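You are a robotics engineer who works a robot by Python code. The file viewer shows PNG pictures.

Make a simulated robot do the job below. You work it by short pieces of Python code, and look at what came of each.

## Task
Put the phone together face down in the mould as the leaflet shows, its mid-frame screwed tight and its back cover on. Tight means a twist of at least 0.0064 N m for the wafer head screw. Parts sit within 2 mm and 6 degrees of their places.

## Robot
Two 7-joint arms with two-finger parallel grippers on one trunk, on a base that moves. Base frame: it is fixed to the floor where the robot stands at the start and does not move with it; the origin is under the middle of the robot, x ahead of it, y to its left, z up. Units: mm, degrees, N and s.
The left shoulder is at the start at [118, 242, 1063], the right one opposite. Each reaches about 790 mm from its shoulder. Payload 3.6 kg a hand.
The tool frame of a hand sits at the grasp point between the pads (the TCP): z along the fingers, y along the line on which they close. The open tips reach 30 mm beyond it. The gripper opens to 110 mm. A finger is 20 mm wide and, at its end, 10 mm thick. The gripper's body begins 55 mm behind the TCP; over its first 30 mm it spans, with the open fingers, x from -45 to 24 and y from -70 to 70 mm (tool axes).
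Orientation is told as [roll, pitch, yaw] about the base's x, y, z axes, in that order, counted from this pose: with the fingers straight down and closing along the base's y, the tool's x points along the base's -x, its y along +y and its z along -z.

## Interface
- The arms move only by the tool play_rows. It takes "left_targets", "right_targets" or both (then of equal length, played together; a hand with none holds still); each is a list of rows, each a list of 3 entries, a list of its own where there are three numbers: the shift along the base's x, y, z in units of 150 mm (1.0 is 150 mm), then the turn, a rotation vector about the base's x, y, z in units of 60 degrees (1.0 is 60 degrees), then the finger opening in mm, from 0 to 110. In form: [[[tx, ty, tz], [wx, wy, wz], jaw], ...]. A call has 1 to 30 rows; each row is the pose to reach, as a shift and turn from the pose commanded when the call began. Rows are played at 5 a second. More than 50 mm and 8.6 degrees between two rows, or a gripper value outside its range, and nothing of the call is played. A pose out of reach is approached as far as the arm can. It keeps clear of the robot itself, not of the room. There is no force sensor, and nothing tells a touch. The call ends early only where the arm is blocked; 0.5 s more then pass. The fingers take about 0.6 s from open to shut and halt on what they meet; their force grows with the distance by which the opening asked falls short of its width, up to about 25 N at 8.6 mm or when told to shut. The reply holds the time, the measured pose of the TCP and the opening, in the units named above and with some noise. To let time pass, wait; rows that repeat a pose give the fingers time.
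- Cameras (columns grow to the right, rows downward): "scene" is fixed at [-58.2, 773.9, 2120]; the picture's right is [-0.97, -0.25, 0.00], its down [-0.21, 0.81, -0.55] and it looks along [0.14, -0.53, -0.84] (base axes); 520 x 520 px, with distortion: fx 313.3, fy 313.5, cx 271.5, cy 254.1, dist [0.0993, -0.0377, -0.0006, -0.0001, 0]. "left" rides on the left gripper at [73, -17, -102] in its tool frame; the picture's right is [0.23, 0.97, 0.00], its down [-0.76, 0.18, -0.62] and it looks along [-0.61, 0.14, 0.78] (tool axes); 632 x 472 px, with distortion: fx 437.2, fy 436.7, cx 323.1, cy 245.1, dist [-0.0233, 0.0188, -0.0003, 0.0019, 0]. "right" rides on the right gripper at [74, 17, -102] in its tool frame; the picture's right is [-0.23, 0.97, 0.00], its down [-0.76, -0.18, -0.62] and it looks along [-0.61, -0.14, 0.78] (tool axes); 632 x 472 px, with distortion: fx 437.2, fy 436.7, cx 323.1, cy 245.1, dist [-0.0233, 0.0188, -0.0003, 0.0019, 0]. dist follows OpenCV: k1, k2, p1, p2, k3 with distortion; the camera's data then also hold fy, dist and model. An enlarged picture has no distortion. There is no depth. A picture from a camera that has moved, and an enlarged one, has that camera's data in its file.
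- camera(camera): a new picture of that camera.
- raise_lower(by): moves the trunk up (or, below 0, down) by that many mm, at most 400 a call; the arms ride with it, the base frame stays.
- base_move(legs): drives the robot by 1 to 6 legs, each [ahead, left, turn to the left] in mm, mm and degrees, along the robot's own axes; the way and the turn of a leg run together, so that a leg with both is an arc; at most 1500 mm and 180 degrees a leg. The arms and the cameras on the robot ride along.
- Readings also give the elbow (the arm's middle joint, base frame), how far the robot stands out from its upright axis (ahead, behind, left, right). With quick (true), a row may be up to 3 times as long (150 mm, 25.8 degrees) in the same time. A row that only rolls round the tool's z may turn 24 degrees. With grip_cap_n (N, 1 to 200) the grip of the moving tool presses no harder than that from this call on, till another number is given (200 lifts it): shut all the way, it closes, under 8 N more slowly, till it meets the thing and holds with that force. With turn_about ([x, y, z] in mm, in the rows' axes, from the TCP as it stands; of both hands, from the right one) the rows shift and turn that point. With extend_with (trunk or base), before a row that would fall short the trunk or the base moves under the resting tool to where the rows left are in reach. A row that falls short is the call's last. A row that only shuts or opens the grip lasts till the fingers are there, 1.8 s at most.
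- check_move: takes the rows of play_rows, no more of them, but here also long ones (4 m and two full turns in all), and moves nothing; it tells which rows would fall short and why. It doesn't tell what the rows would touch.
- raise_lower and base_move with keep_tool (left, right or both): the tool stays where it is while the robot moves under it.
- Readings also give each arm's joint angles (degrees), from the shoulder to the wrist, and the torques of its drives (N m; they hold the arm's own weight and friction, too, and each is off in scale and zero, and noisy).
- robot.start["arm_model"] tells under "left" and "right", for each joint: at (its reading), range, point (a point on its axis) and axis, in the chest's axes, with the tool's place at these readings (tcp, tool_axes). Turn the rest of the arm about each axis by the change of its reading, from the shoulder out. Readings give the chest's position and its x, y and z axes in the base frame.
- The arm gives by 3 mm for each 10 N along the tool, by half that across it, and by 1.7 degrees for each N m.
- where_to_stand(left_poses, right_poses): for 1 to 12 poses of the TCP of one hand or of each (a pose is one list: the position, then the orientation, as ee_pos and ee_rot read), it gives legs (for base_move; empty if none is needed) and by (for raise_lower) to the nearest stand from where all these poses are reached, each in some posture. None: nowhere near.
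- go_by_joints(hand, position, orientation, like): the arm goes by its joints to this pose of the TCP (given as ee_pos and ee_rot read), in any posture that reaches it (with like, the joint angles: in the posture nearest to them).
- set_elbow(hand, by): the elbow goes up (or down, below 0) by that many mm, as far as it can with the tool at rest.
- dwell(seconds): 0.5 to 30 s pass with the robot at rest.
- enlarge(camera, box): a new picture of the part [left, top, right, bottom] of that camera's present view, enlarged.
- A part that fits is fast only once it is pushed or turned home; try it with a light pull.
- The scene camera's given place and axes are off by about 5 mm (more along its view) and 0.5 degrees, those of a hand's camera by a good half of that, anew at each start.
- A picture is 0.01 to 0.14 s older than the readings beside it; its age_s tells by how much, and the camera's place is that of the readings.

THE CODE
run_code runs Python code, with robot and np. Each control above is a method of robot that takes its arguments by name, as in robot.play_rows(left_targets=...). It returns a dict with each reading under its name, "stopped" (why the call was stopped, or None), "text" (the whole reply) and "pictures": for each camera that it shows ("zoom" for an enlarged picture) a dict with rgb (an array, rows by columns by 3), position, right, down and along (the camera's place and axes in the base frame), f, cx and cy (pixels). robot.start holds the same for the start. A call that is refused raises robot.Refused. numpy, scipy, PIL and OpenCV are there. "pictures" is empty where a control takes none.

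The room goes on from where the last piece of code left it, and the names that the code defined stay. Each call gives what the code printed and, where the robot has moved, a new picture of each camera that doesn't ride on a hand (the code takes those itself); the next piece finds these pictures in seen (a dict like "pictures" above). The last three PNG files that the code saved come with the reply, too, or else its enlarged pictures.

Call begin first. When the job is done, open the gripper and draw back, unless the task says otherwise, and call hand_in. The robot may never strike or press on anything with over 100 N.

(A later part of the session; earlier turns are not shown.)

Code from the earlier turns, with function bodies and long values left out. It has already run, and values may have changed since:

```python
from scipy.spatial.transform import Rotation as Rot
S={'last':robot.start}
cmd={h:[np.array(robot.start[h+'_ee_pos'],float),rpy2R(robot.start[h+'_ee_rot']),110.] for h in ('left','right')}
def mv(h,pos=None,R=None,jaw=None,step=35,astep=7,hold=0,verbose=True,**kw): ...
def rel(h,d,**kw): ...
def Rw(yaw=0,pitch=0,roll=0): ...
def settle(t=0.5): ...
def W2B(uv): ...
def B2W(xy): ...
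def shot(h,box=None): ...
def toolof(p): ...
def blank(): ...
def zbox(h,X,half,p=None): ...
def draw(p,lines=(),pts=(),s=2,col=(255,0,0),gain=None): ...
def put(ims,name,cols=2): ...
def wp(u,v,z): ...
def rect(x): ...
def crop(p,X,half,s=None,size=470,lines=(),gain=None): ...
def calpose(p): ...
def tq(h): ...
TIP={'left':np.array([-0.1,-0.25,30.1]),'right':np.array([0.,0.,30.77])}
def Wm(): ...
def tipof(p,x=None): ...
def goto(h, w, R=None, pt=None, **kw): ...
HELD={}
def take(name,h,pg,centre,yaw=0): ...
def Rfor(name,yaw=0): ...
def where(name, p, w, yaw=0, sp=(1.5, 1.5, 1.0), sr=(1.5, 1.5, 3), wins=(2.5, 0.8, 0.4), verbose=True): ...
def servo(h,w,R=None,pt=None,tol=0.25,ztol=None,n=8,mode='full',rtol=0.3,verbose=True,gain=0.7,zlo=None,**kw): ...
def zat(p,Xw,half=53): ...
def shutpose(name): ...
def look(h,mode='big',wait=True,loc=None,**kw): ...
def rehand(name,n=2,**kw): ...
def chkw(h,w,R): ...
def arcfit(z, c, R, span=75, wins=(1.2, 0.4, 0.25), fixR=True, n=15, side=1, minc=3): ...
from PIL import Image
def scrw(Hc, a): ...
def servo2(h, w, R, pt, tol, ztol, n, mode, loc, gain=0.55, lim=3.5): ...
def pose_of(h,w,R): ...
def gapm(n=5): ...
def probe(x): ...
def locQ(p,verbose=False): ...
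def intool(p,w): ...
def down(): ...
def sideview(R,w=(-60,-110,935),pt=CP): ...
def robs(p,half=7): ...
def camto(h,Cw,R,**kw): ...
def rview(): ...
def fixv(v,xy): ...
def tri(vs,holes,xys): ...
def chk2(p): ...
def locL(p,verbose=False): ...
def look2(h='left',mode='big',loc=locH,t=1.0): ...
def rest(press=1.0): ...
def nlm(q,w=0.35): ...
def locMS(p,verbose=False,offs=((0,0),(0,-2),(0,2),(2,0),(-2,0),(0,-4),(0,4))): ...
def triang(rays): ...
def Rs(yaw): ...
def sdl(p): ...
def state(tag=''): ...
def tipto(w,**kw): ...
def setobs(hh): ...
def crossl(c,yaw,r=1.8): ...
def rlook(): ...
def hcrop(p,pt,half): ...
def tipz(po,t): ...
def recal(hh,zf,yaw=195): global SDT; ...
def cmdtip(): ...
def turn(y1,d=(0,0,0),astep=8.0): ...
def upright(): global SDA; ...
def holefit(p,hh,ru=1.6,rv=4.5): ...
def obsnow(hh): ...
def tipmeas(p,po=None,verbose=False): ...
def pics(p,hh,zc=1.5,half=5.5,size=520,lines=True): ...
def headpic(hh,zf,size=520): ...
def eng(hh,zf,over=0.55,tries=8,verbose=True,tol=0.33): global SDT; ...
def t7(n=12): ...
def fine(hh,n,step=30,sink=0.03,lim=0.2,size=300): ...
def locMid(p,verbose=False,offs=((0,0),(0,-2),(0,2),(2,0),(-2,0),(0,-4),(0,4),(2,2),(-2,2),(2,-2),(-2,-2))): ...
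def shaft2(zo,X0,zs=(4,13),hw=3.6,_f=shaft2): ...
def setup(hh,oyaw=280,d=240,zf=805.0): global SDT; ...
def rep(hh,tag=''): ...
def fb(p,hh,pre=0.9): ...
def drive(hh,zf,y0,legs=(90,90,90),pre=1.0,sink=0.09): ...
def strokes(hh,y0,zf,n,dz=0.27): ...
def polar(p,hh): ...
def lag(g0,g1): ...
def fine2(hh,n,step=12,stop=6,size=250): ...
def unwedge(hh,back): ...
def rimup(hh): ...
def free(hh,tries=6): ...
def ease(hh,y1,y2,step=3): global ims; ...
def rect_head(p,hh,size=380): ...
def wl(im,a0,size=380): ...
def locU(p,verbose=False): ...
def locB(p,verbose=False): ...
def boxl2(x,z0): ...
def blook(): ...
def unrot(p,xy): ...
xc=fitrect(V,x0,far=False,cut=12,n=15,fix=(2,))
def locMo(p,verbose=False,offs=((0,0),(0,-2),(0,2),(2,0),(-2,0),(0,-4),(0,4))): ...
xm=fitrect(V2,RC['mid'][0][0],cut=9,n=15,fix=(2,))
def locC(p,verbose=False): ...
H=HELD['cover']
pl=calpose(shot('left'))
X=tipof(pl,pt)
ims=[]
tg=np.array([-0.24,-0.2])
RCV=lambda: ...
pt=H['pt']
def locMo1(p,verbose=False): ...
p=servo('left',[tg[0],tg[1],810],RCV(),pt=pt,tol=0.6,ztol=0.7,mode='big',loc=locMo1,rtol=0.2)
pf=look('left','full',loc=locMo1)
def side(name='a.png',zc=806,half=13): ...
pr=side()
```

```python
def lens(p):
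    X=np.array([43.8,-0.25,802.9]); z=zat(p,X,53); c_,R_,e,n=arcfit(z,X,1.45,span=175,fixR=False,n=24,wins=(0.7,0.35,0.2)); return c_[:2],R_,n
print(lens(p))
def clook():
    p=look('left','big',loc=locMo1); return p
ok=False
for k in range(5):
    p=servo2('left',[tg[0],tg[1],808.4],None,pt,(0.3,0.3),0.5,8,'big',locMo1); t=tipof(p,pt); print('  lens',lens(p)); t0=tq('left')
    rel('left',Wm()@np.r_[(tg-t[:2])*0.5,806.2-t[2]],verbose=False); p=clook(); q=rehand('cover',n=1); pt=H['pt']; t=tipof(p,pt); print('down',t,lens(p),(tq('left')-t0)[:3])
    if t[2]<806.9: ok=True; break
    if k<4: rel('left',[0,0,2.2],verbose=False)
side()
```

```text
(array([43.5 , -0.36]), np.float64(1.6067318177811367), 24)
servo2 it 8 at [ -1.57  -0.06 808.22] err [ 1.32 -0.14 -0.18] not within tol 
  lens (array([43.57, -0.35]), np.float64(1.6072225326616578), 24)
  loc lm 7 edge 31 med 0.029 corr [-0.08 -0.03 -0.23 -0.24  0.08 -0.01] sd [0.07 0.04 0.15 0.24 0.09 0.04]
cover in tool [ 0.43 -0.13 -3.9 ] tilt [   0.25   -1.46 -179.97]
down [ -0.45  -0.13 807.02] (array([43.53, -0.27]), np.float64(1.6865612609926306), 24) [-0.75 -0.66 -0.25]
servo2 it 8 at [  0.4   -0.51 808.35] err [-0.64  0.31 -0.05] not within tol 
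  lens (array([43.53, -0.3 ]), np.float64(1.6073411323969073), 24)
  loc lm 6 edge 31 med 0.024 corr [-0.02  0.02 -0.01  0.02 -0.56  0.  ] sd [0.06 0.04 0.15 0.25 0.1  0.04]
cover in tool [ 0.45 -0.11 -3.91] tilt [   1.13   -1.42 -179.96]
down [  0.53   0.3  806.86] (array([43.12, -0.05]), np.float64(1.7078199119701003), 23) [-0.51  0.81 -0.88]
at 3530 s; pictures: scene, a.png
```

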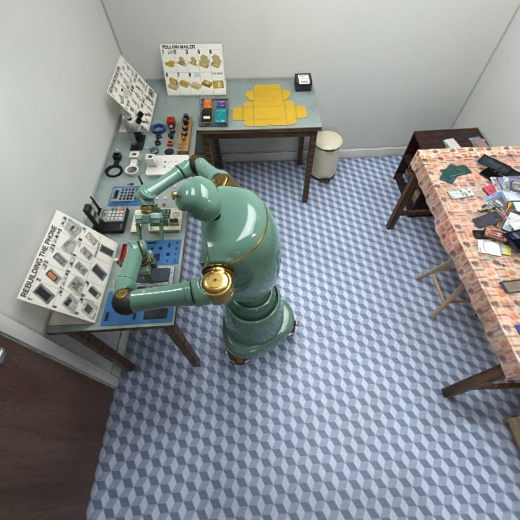

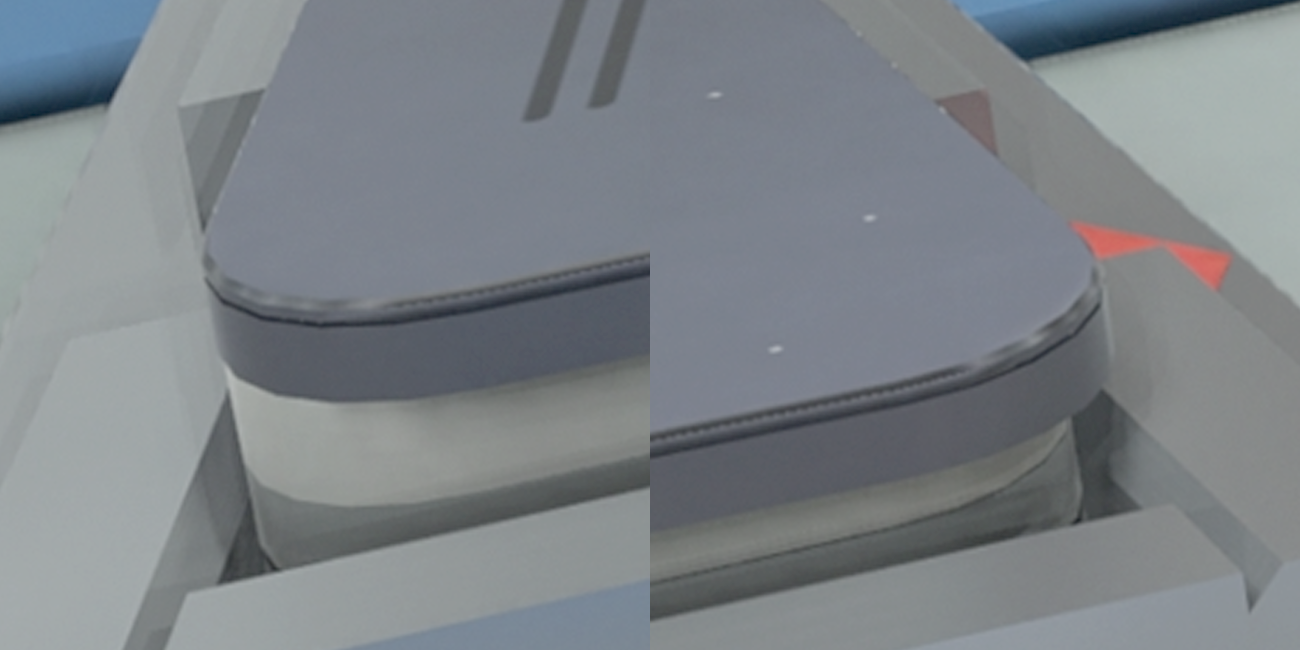

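```python
L0=np.array([43.53,-0.32])
def cst():
    p=clook(); q=rehand('cover',n=1); t=tipof(p,H['pt']); l=lens(p); e=t[:2]-(l[0]-L0)-tg; Rc=Wm().T@toolof(p)[1]@H['Rt']
    print('cover at',t,'rel. phone',e,'rot',Rot.from_matrix(Rc).as_rotvec(degrees=True),'cmd z %.2f'%B2W(cmd['left'][0]+cmd['left'][1]@H['pt'])[2],tq('left')[:3]); return p,t,e
rel('left',Wm()@np.array([-1.3,-0.2,0]),verbose=False); p,t,e=cst(); side()
```

```text
loc lm 6 edge 32 med 0.032 corr [ 0.03 -0.02 -0.04 -0.03 -0.01 -0.01] sd [0.07 0.04 0.16 0.26 0.1  0.04]
cover in tool [ 0.43 -0.13 -3.95] tilt [   1.14   -1.46 -179.98]
cover at [ -0.64  -0.31 806.19] rel. phone [-0.18 -0.11] rot [0.15 0.26 0.1 ] cmd z 809.45 [13.89 -1.    7.29]
at 3532 s; pictures: scene, a.png
```

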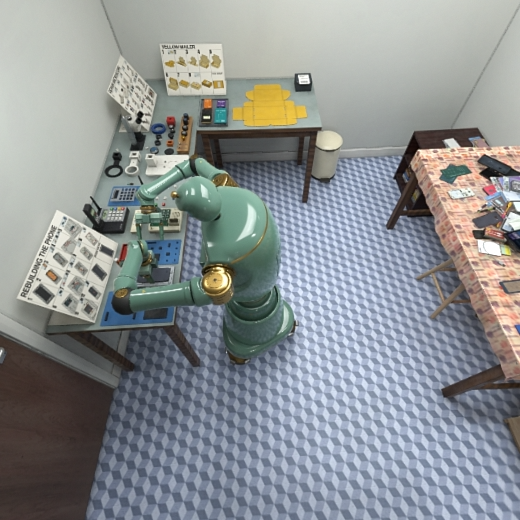

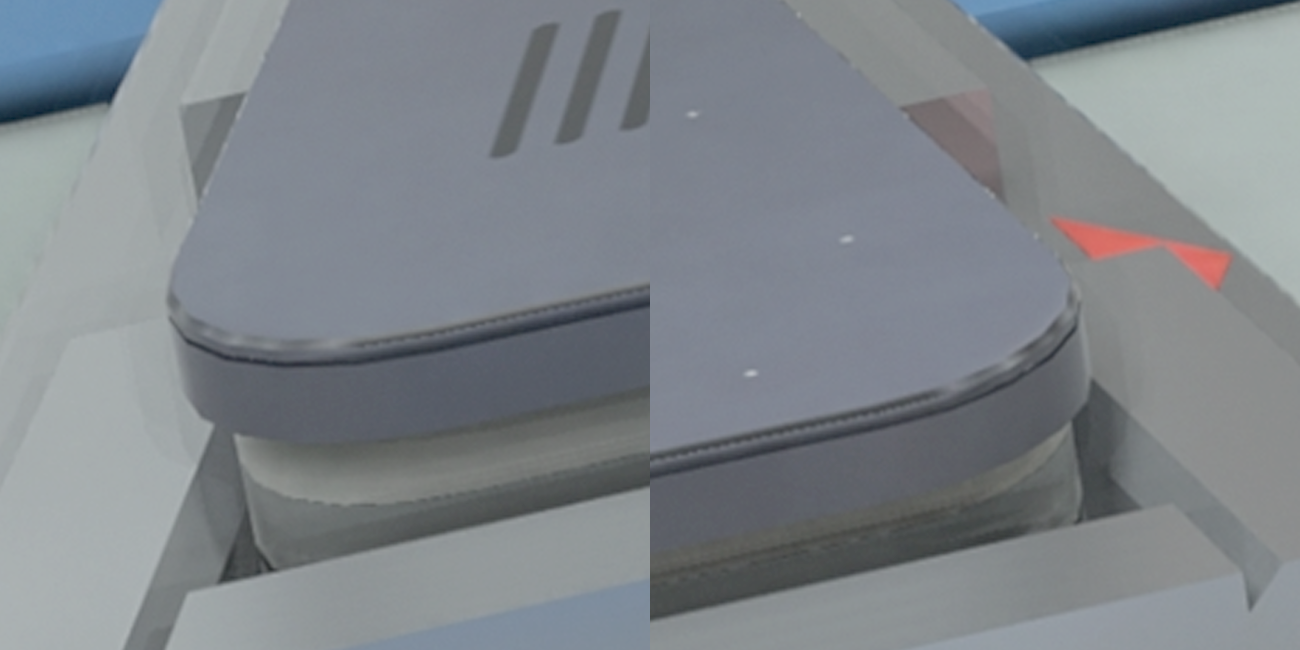

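```python
rel('left',Wm()@np.array([0.3,0.05,-2.3]),verbose=False); p,t,e=cst()
if t[2]>805.1: rel('left',Wm()@np.array([0,0,-1.5]),verbose=False); p,t,e=cst()
side(zc=803)
```

```text
loc lm 7 edge 33 med 0.041 corr [0.03 0.02 0.04 0.04 0.32 0.  ] sd [0.07 0.04 0.15 0.25 0.1  0.04]
cover in tool [ 0.39 -0.11 -3.91] tilt [   0.64   -1.4  -179.98]
cover at [ -2.04  -0.13 805.17] rel. phone [-2.67 -0.01] rot [ 0.16 -0.2   0.09] cmd z 807.12 [13.95 -0.44  7.11]
  loc lm 7 edge 33 med 0.042 corr [ 0.    0.01 -0.   -0.04  0.09  0.02] sd [0.07 0.04 0.16 0.25 0.1  0.04]
cover in tool [ 0.39 -0.1  -3.91] tilt [   0.5    -1.46 -179.96]
cover at [ -1.82  -0.16 805.11] rel. phone [-0.05  0.04] rot [ 0.21 -0.11  0.08] cmd z 805.62 [12.7  -0.37  5.78]
at 3535 s; pictures: scene, a.png
```

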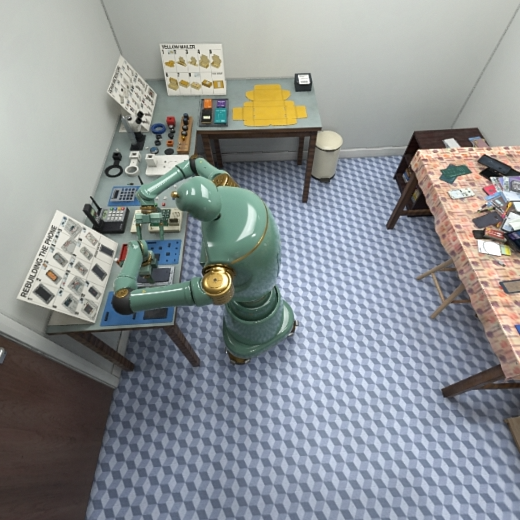

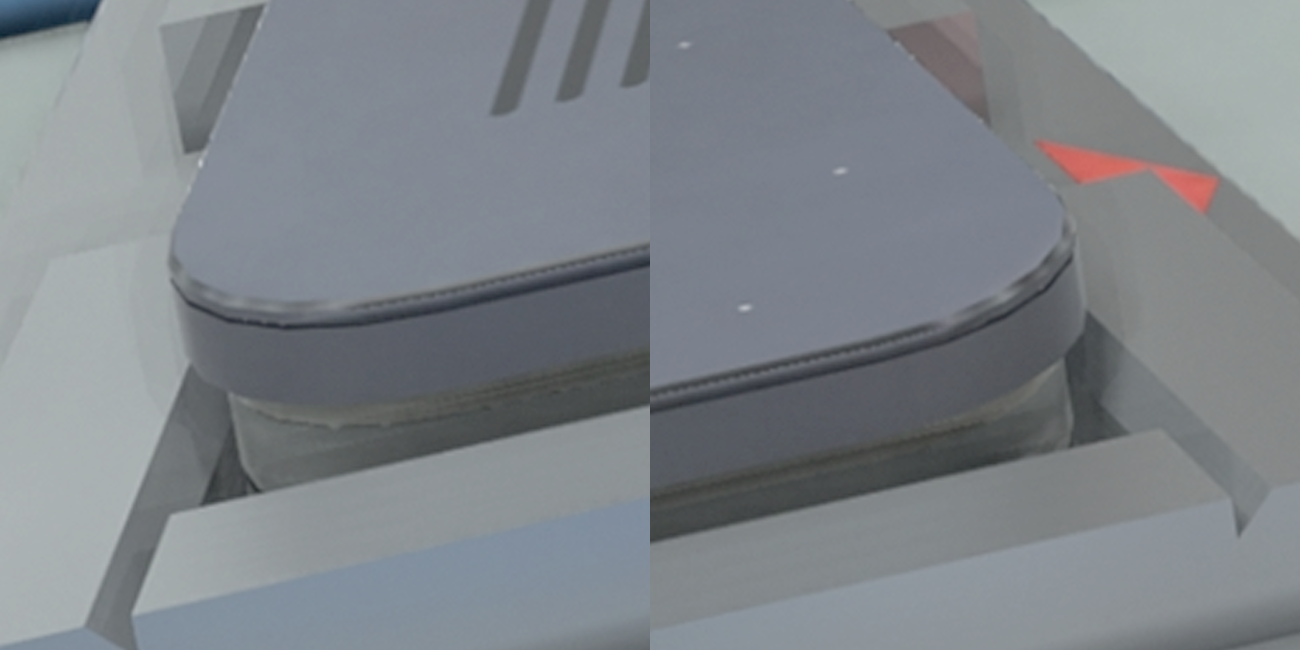

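```python
rel('left',[0,0,0.8],jaw=80,verbose=False,grip_cap_n=200); settle(); rel('left',[0,0,30],step=8,verbose=False); mv('left',jaw=100,verbose=False)
def cmeas():
    p=look('left','big',loc=locMo); w,rv=where('cover',p,[tg[0],tg[1],804.9],sp=(1.5,1.5,1.5),verbose=False); return p
p=cmeas()
def prof(name='a.png',half=7):
    pr=look('right','big',loc=locMo); ims=[]
    for du in (-62,-25,25,62):
        Y=np.array([du,-36.3,802]); ims.append(crop(zat(pr,Y,53),Y,half,size=400,gain=0.6,lines=[np.array([[du-1.5,-36.5,z_],[du+1.5,-36.5,z_]]) for z_ in (804.76,801.15)]))
    return ims
P0=prof(); put(P0,'a.png',cols=4); Image.fromarray(p['rgb'][::-1,::-1]).save('b.png')
```

```text
cover lies at [ -0.06  -0.12 805.28] rot [-0.03 -0.32  0.04]
at 3539 s; pictures: scene, a.png, b.png
```

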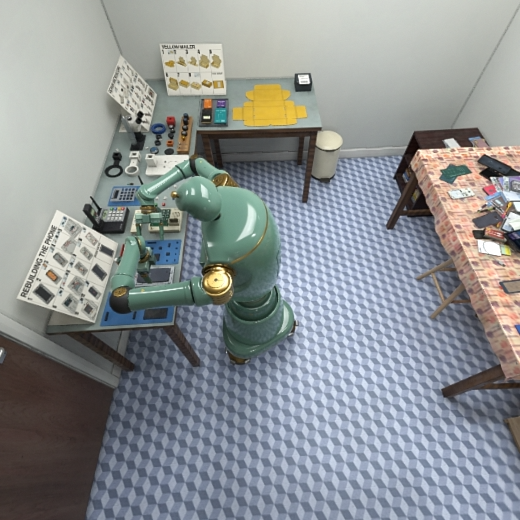

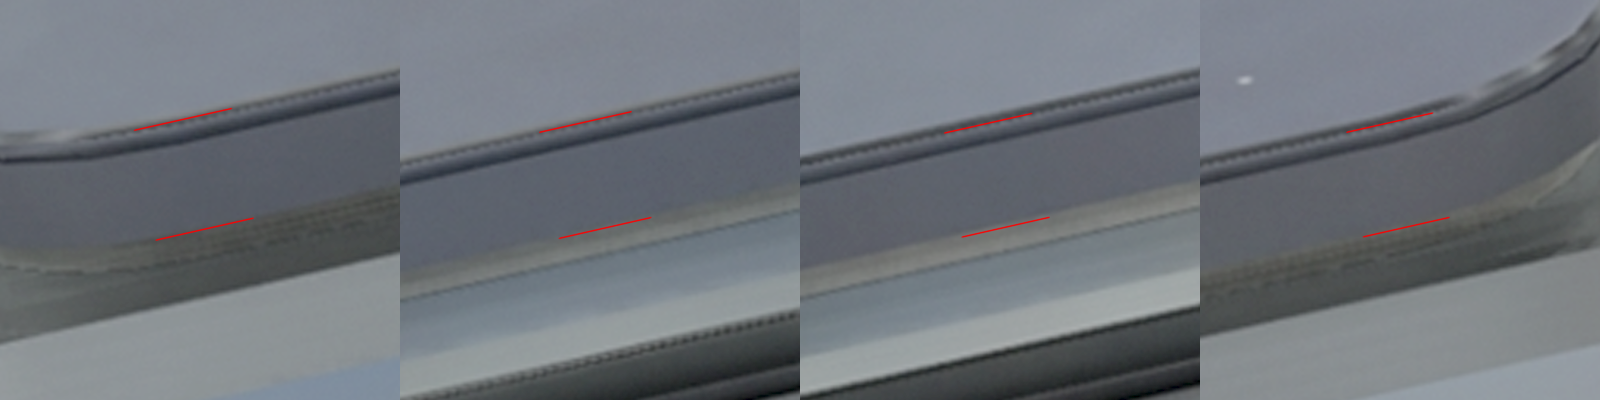

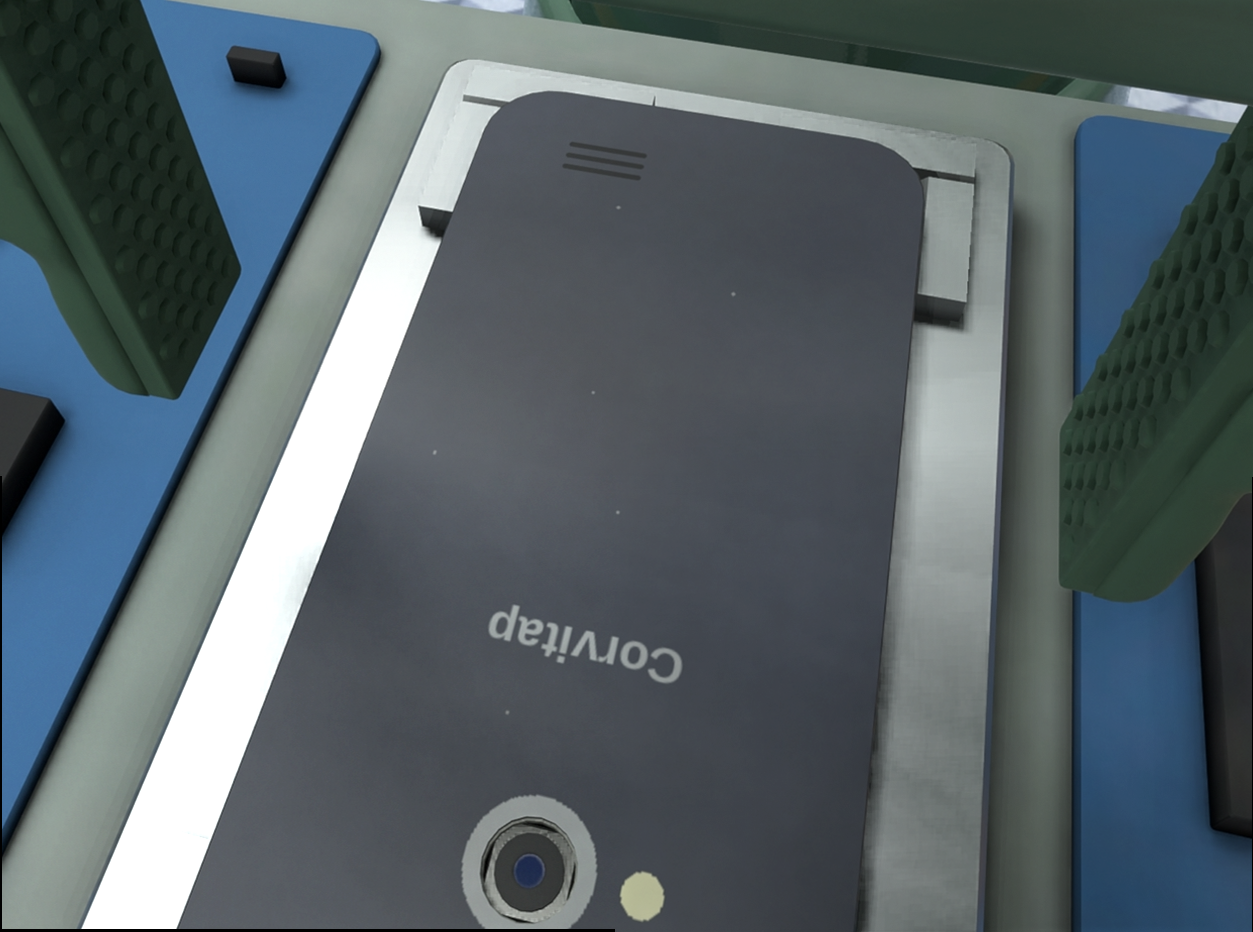

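```python
def pressc(u,jaw,depth=11):
    goto('left',[u,0,825],Rw(180),jaw=jaw,verbose=False); p=look('left','big',loc=locMo1); t=tipof(p)
    rel('left',Wm()@np.array([u-t[0],-t[1],808-t[2]]),verbose=False,step=10); p=look('left','big',loc=locMo1); t=tipof(p); t0=tq('left')
    rel('left',[0,0,804.9-t[2]-depth],step=2.5,verbose=False); settle(1.0); p=look('left','big',loc=locMo1); print('pressed at',tipof(p),'dtorque',(tq('left')-t0)[:4])
    rel('left',[0,0,depth+14],step=6,verbose=False)
pressc(0,30); pressc(-56,36); pressc(60,36)
goto('left',[0,0,835],jaw=100,verbose=False); p=cmeas(); P1=prof(); put(P0+P1,'a.png',cols=4)
```

```text
pressed at [ -1.44  -0.93 804.2 ] dtorque [-7.49 -0.56 -6.65 -0.12]
pressed at [-55.58  -1.01 804.03] dtorque [-7.52 -1.43 -6.86 -0.45]
pressed at [ 60.74   2.97 804.13] dtorque [-8.33 -2.04 -4.65  0.83]
cover lies at [ -0.22  -0.18 805.04] rot [-0.02 -0.19  0.02]
at 3562 s; pictures: scene, a.png
```

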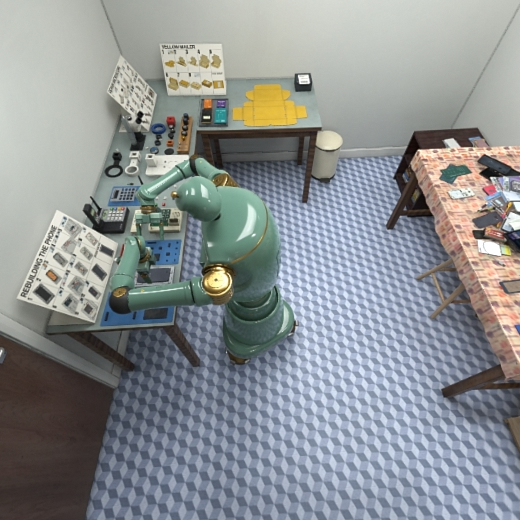

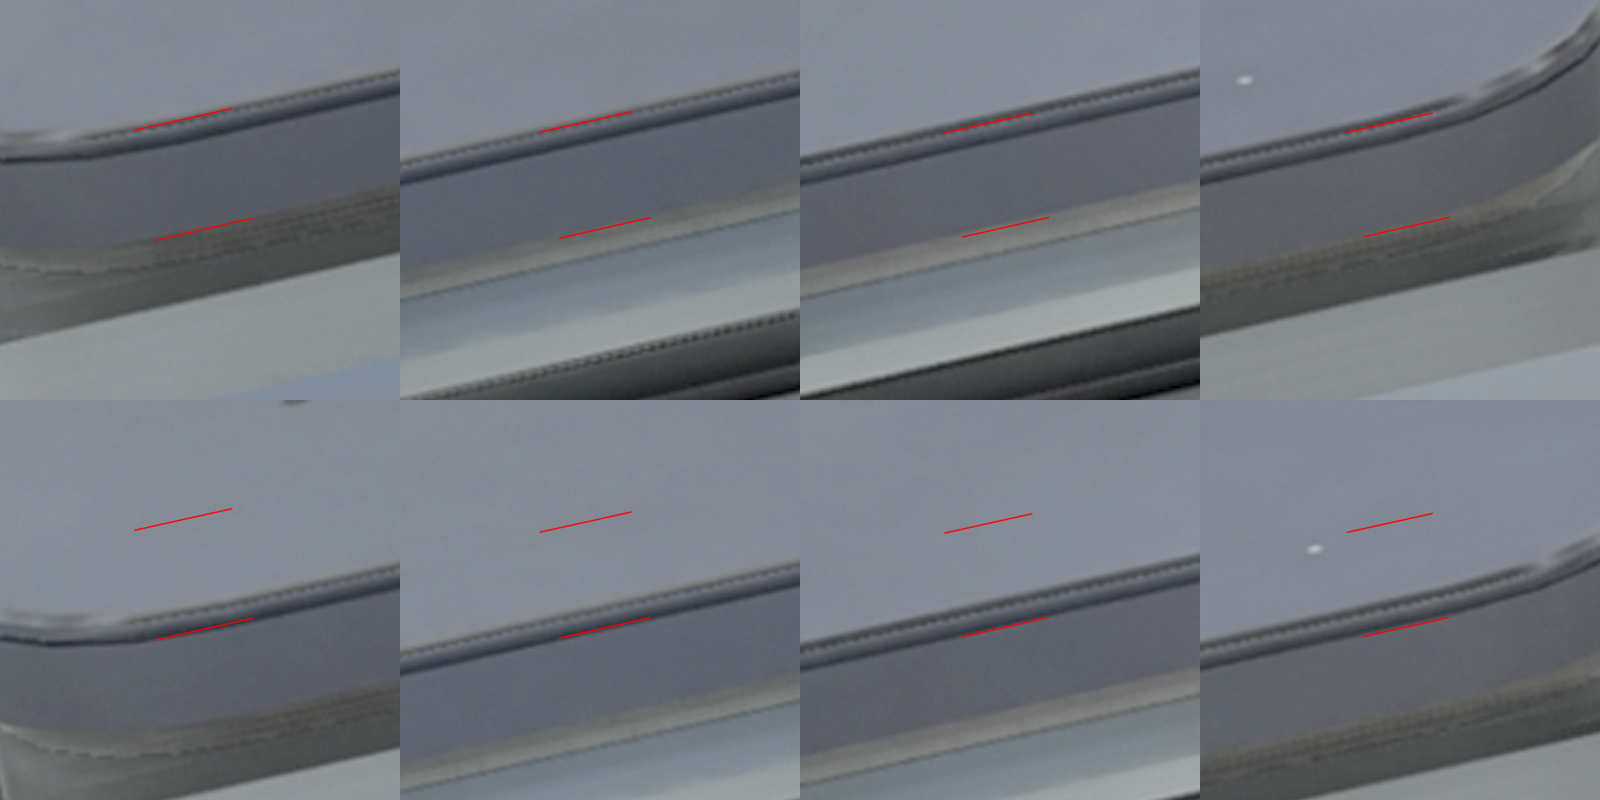

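```python
mv('left',jaw=80,verbose=False); p=look('left','big',loc=locMo); t=tipof(p); rel('left',Wm()@np.array([-0.2-t[0],-0.2-t[1],809-t[2]]),verbose=False,step=10)
p=servo2('left',[-0.2,-0.2,801.9],None,TIP['left'],(2.5,0.6),0.45,8,'big',locMo1)
pr=calpose(shot('right')); bx=[zbox('right',wp(du,-36.3,799),53,pr) for du in (-30,30)]
def sides(): return [np.ascontiguousarray((255*(shot('right',b)['rgb'][::-1,::-1]/255.)**0.6).astype(np.uint8)) for b in bx]
mv('left',jaw=0,verbose=False,grip_cap_n=7); settle(1.2); print(S['last']['left_finger_gap']); A_=sides(); t0=tq('left'); p=look('left','big',loc=locMo1); print(tipof(p))
rel('left',[0,0,2.6],verbose=False,step=1.3); settle(0.6); B_=sides(); p=look('left','big',loc=locMo1); print(tipof(p),(tq('left')-t0)[:3],S['last']['left_finger_gap'])
put(A_+B_,'a.png',cols=2)
```

```text
servo2 it 3 at [  0.46  -0.19 801.89] err [-0.66 -0.01 -0.01] OK 
72.0
[  2.    -0.28 801.83]
[ -0.55  -0.28 802.96] [0.3  0.12 0.38] 72.0
at 3572 s; pictures: scene, a.png
```

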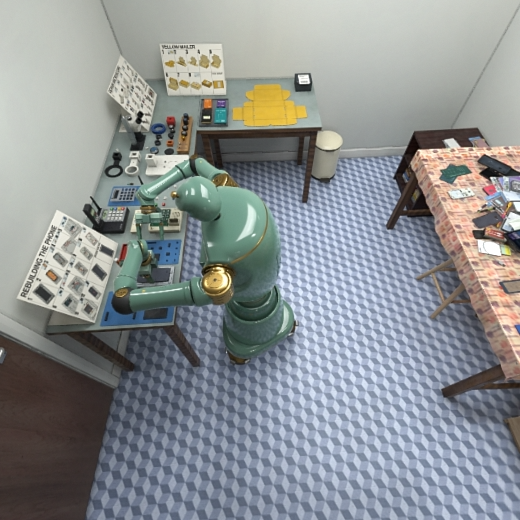

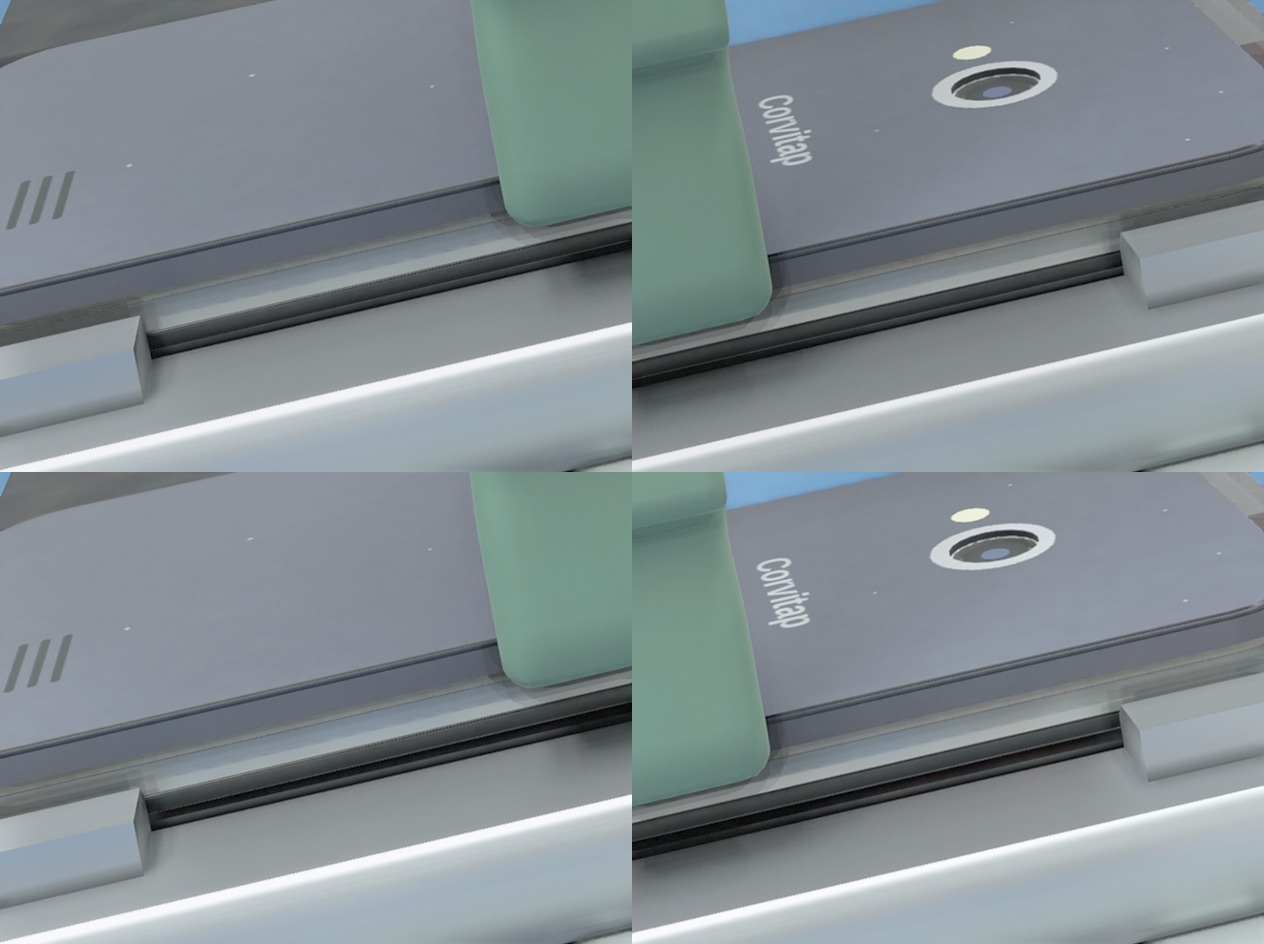

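```python
import inspect
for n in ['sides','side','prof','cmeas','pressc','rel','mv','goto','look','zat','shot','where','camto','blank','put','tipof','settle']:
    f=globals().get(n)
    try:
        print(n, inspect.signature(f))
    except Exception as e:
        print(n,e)
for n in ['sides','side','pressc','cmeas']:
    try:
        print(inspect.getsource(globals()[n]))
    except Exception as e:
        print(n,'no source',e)
print(type(A_))
blank()
```

```text
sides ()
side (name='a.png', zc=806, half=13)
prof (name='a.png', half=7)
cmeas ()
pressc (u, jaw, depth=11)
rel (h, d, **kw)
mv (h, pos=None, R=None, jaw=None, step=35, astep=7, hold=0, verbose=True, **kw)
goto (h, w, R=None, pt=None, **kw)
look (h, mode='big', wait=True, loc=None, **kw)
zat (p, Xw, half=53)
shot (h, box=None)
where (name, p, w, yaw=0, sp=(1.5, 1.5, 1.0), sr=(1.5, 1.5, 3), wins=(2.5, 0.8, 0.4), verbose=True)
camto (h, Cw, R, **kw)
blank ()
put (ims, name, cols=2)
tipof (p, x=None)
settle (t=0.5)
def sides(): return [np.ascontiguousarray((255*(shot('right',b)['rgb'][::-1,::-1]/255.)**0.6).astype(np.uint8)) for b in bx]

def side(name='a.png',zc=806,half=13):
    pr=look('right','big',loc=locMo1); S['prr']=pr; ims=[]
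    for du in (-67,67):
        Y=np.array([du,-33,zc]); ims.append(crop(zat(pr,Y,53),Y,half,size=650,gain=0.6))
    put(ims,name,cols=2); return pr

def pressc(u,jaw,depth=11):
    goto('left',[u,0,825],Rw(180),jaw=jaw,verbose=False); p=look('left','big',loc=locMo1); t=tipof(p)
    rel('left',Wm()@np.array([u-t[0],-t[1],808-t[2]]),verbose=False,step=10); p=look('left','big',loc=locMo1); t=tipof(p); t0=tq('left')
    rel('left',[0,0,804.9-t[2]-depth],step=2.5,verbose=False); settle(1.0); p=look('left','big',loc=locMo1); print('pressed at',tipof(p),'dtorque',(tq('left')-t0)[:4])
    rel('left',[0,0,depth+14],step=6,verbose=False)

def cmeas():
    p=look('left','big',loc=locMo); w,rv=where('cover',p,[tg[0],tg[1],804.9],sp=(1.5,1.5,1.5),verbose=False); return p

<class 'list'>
at 3572 s; pictures: z.png
```

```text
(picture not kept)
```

```python
B1=sides()
rel('left',[0,0,-2.7],step=1.5,verbose=True); settle(1.0)
B2=sides()
print([a.shape for a in A_], bx)
ims=[]
for i in range(len(B1)):
    ims+= [A_[i],B1[i],B2[i]]
put(ims,'a.png',cols=3)
```

```text
left t 3572.9 pos [663.9 186.2 830.7] err [ 1.03  3.3  -4.12] rot [   0.3    0.2 -162.7] gap 72.0
[(472, 632, 3), (472, 632, 3)] [[np.float64(346.9561177853356), np.float64(47.61091090548512), np.float64(452.9561177853356), np.float64(126.77546786751043)], [np.float64(250.4298506597483), np.float64(69.4006528698751), np.float64(356.4298506597483), np.float64(148.5652098319004)]]
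at 3574 s; pictures: scene, a.png
```

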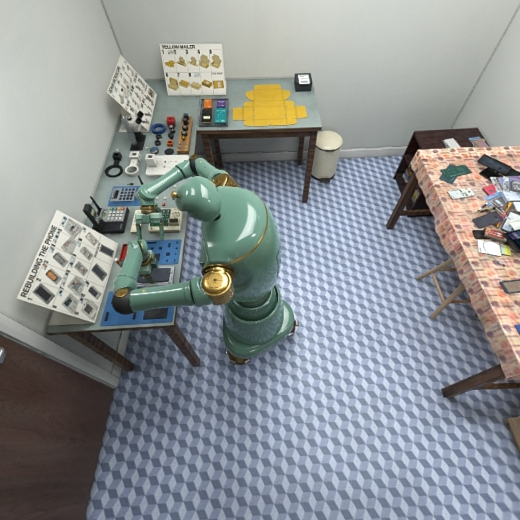

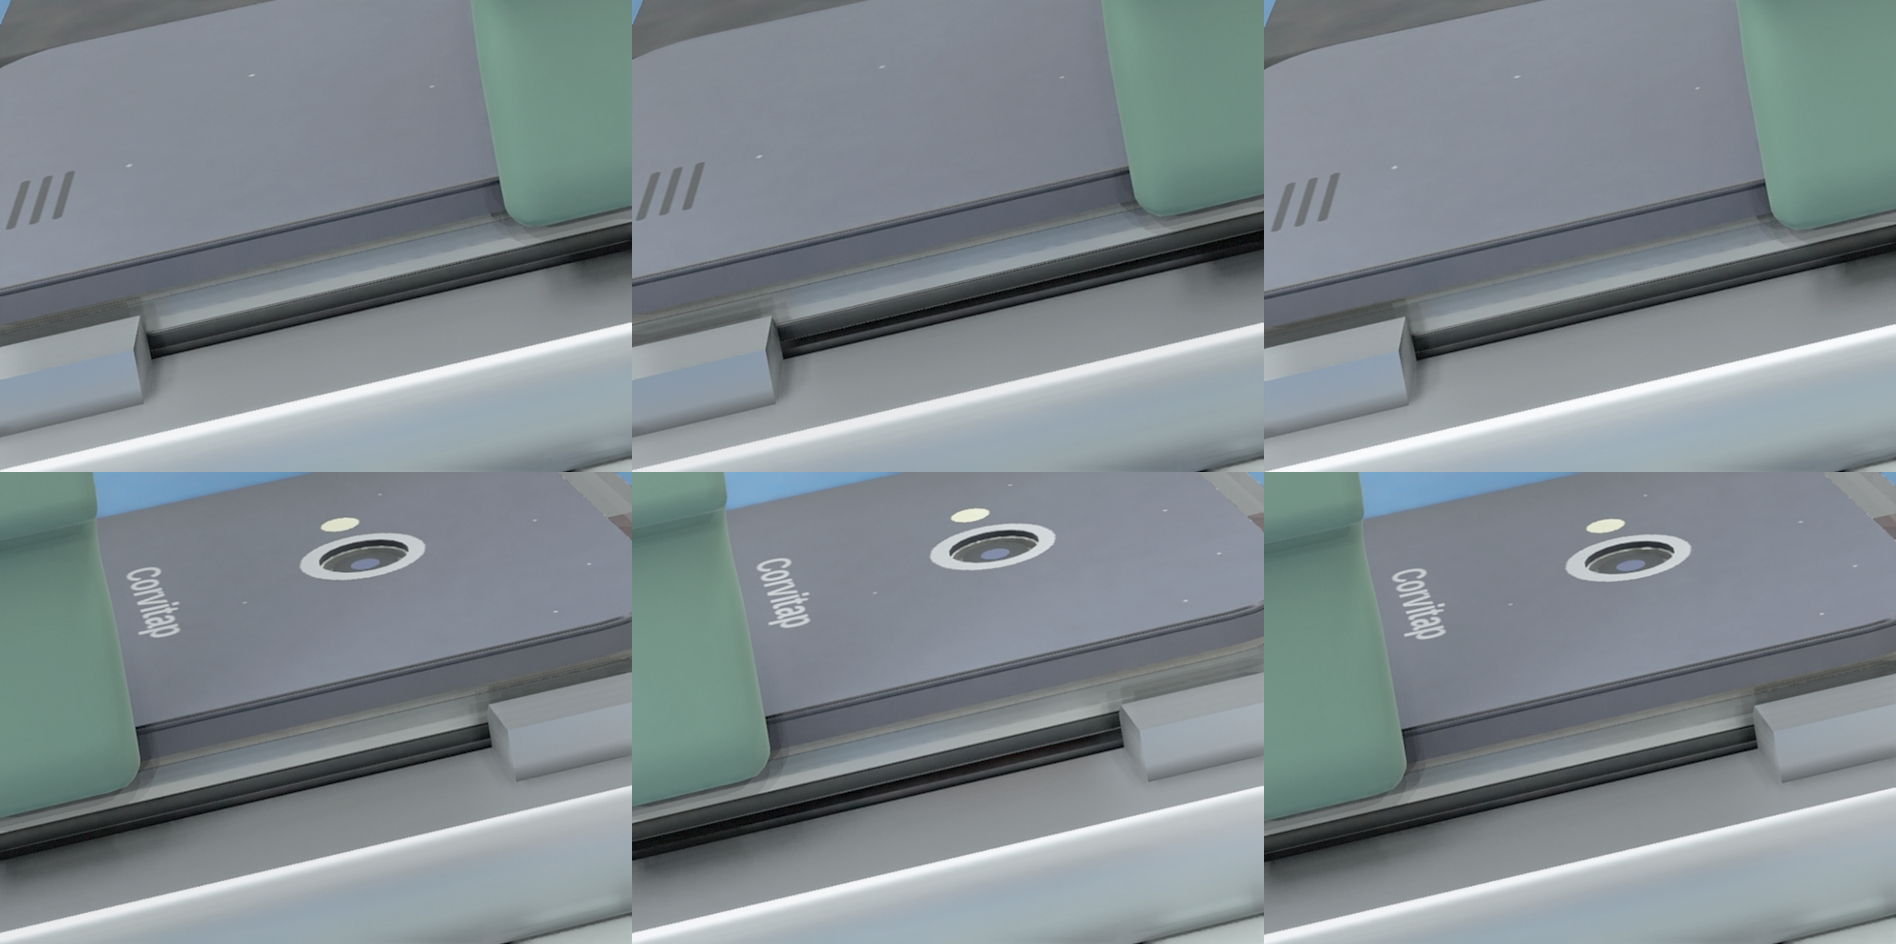

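```python
import cv2
ims=[]
for arr in (A_,B1,B2):
    a=arr[0][270:410,110:330]; b=arr[1][210:350,340:560]
    for c in (a,b):
        c=(255*(c/255.)**0.7).astype(np.uint8)
        ims.append(cv2.resize(c,None,fx=3.5,fy=3.5,interpolation=cv2.INTER_CUBIC))
put(ims,'a.png',cols=2)
```

```text
at 3574 s; pictures: a.png
```

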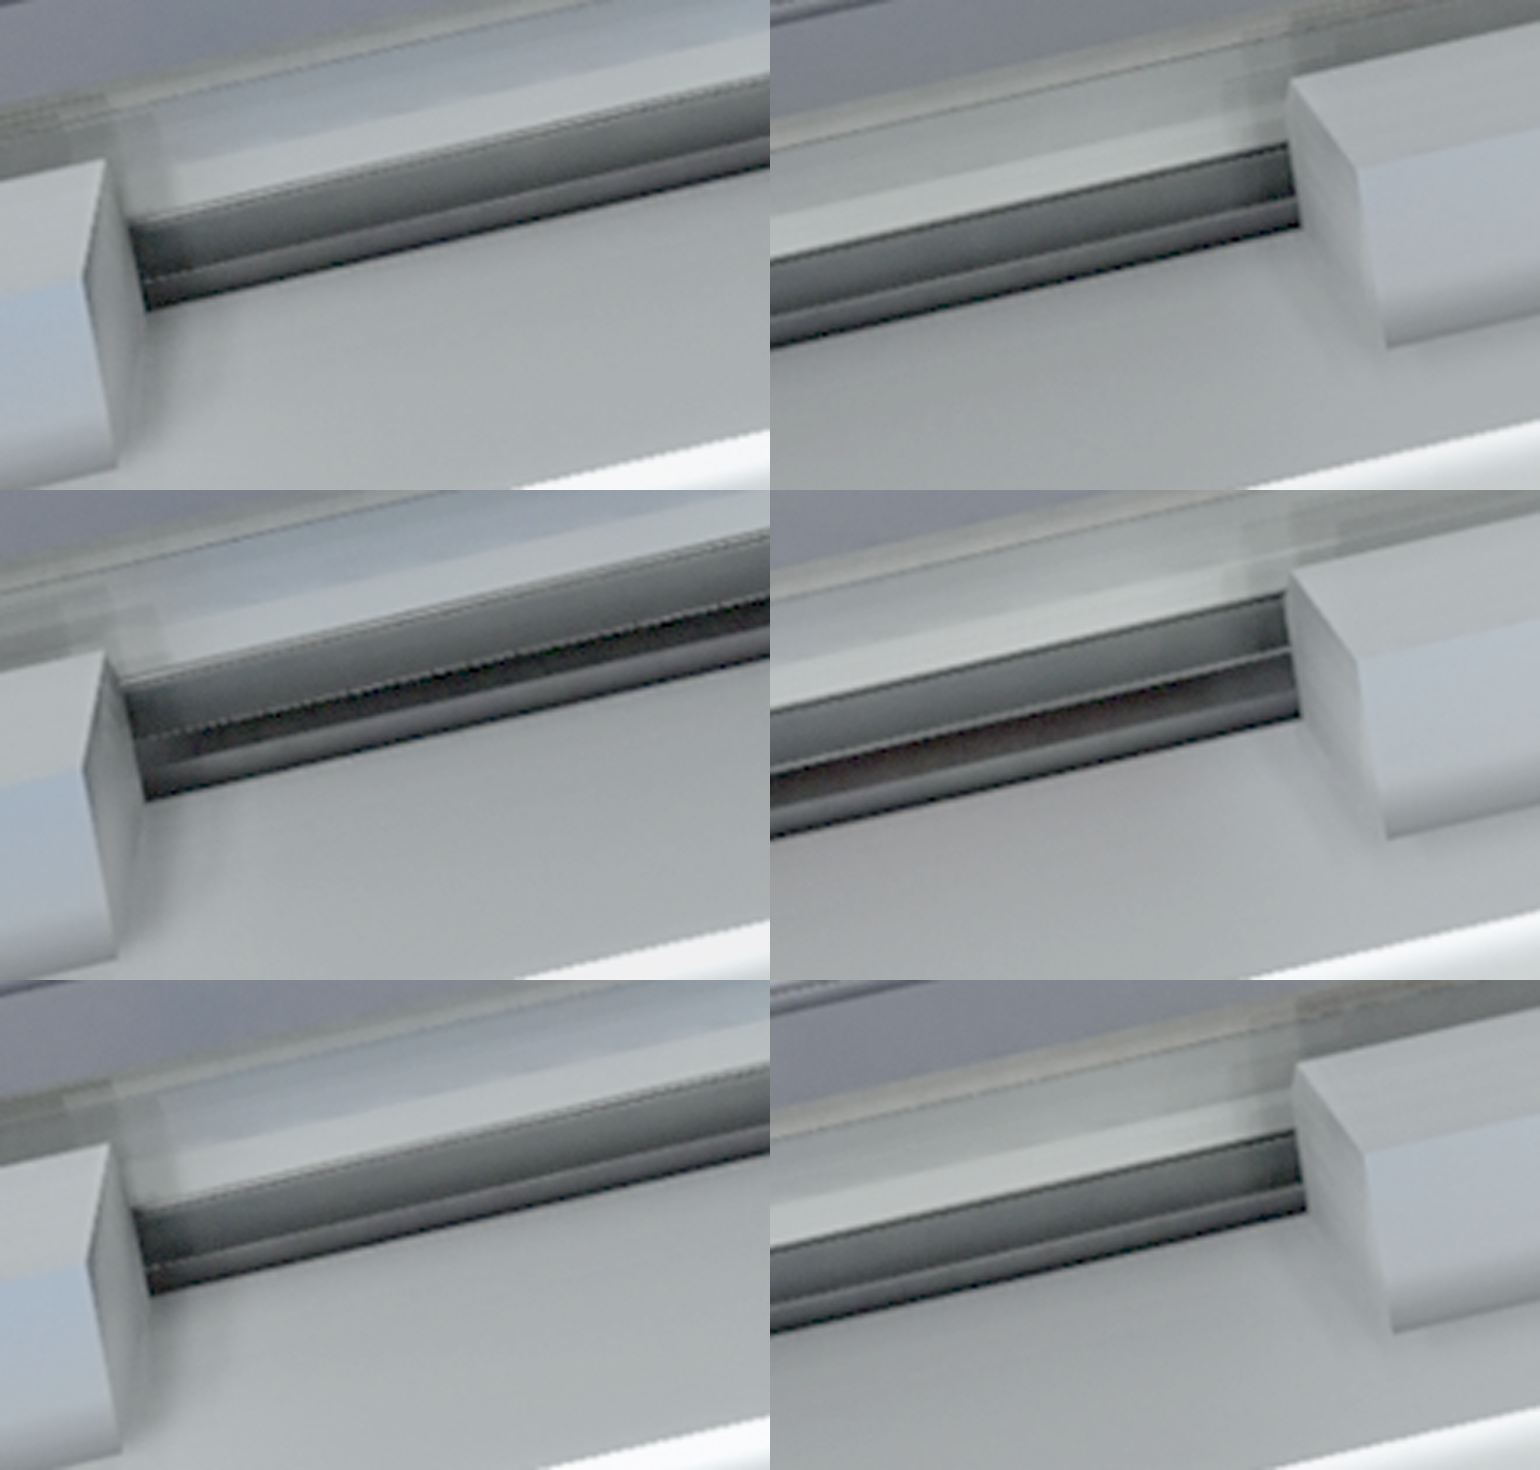

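```python
mv('left',jaw=80,grip_cap_n=200); settle(0.5)
rel('left',[0,0,30],step=6); settle(0.6)
B3=sides()
p=cmeas()
ims=[]
for i in range(2): ims+=[A_[i],B3[i]]
put(ims,'a.png',cols=2)
```

```text
left t 3574.5 pos [663.5 184.5 830.7] err [ 0.63  1.6  -4.12] rot [   0.3    0.2 -162.7] gap 80.1
left t 3576.4 pos [662.2 185.4 862.5] err [-0.67  2.5  -2.32] rot [   0.3    0.2 -162.7] gap 80.1
cover lies at [ -0.19  -0.13 805.29] rot [-0.02 -0.34  0.04]
at 3578 s; pictures: scene, a.png
```

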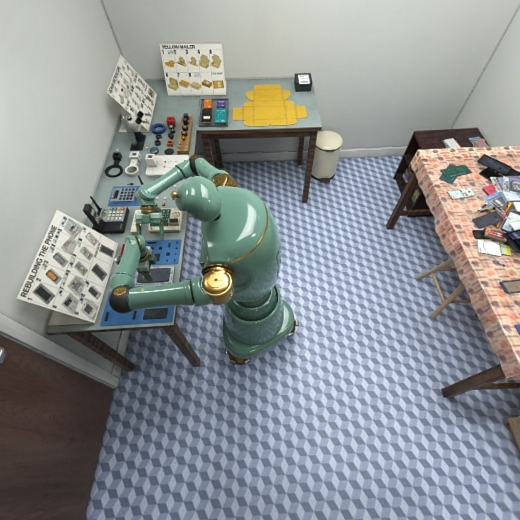

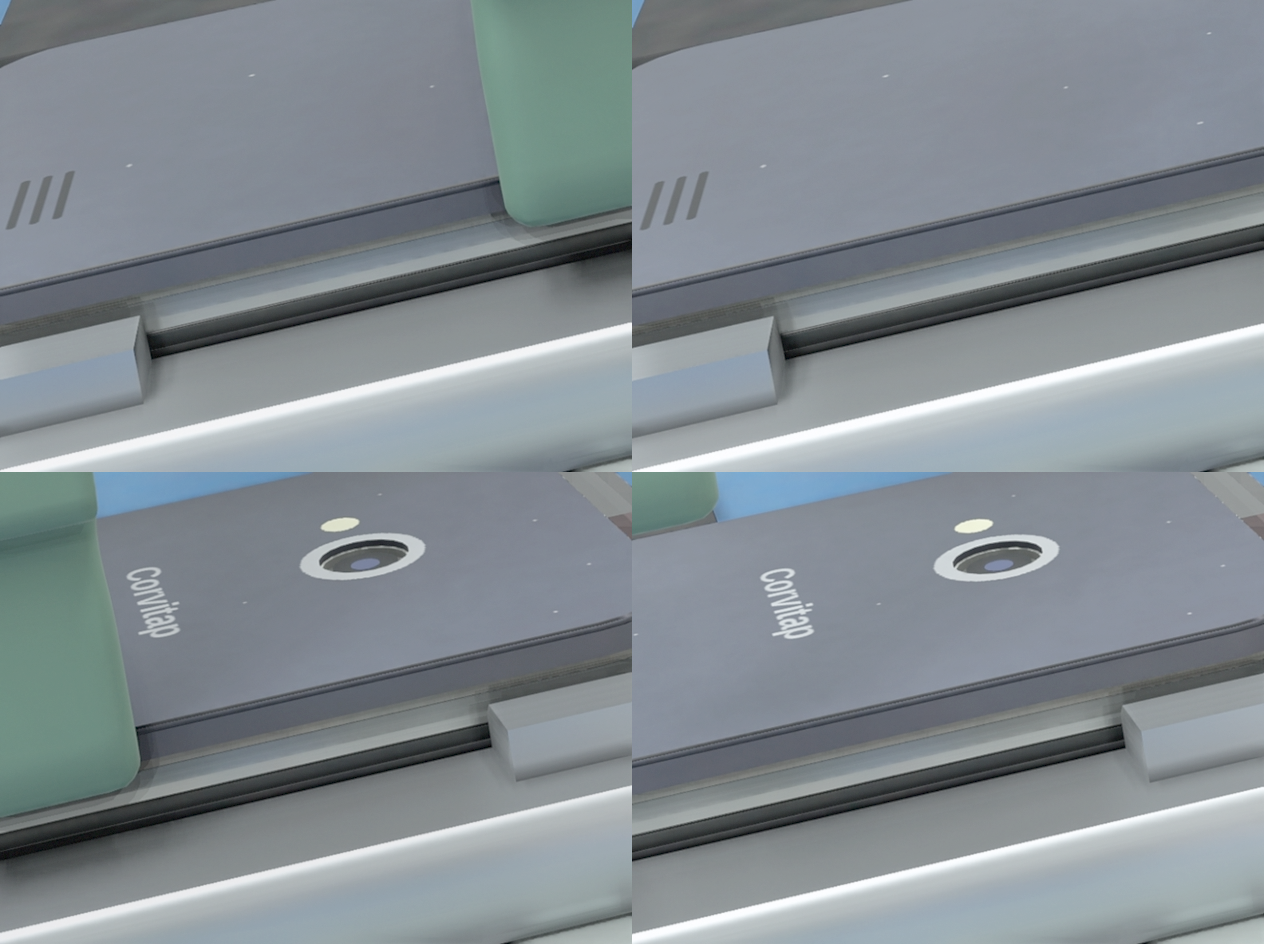

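```python
rel('left',[0,0,70],step=20)
goto('left',[-20,60,960],Rw(180),jaw=80)
settle(0.5)
a=robot.camera(camera='left')['pictures']['left']['rgb']
b=robot.camera(camera='right')['pictures']['right']['rgb']
z=robot.enlarge(camera='scene',box=[15,205,125,325])['pictures']['zoom']['rgb']
z2=robot.enlarge(camera='scene',box=[95,225,195,335])['pictures']['zoom']['rgb']
from PIL import Image
put([a,b],'a.png',cols=2)
Image.fromarray(z).resize((z.shape[1]*2,z.shape[0]*2),Image.LANCZOS).save('b.png')
Image.fromarray(z2).resize((z2.shape[1]*2,z2.shape[0]*2),Image.LANCZOS).save('c.png')
```

```text
left t 3578.7 pos [662.2 185.3 932.7] err [-0.67  2.4  -2.12] rot [   0.3    0.2 -162.6] gap 80.1
left t 3579.8 pos [624.4 239.  985.9] err [-1.91  1.74 -4.2 ] rot [   0.3    0.3 -162.7] gap 80.1
at 3580 s; pictures: scene, a.png, b.png, c.png
```

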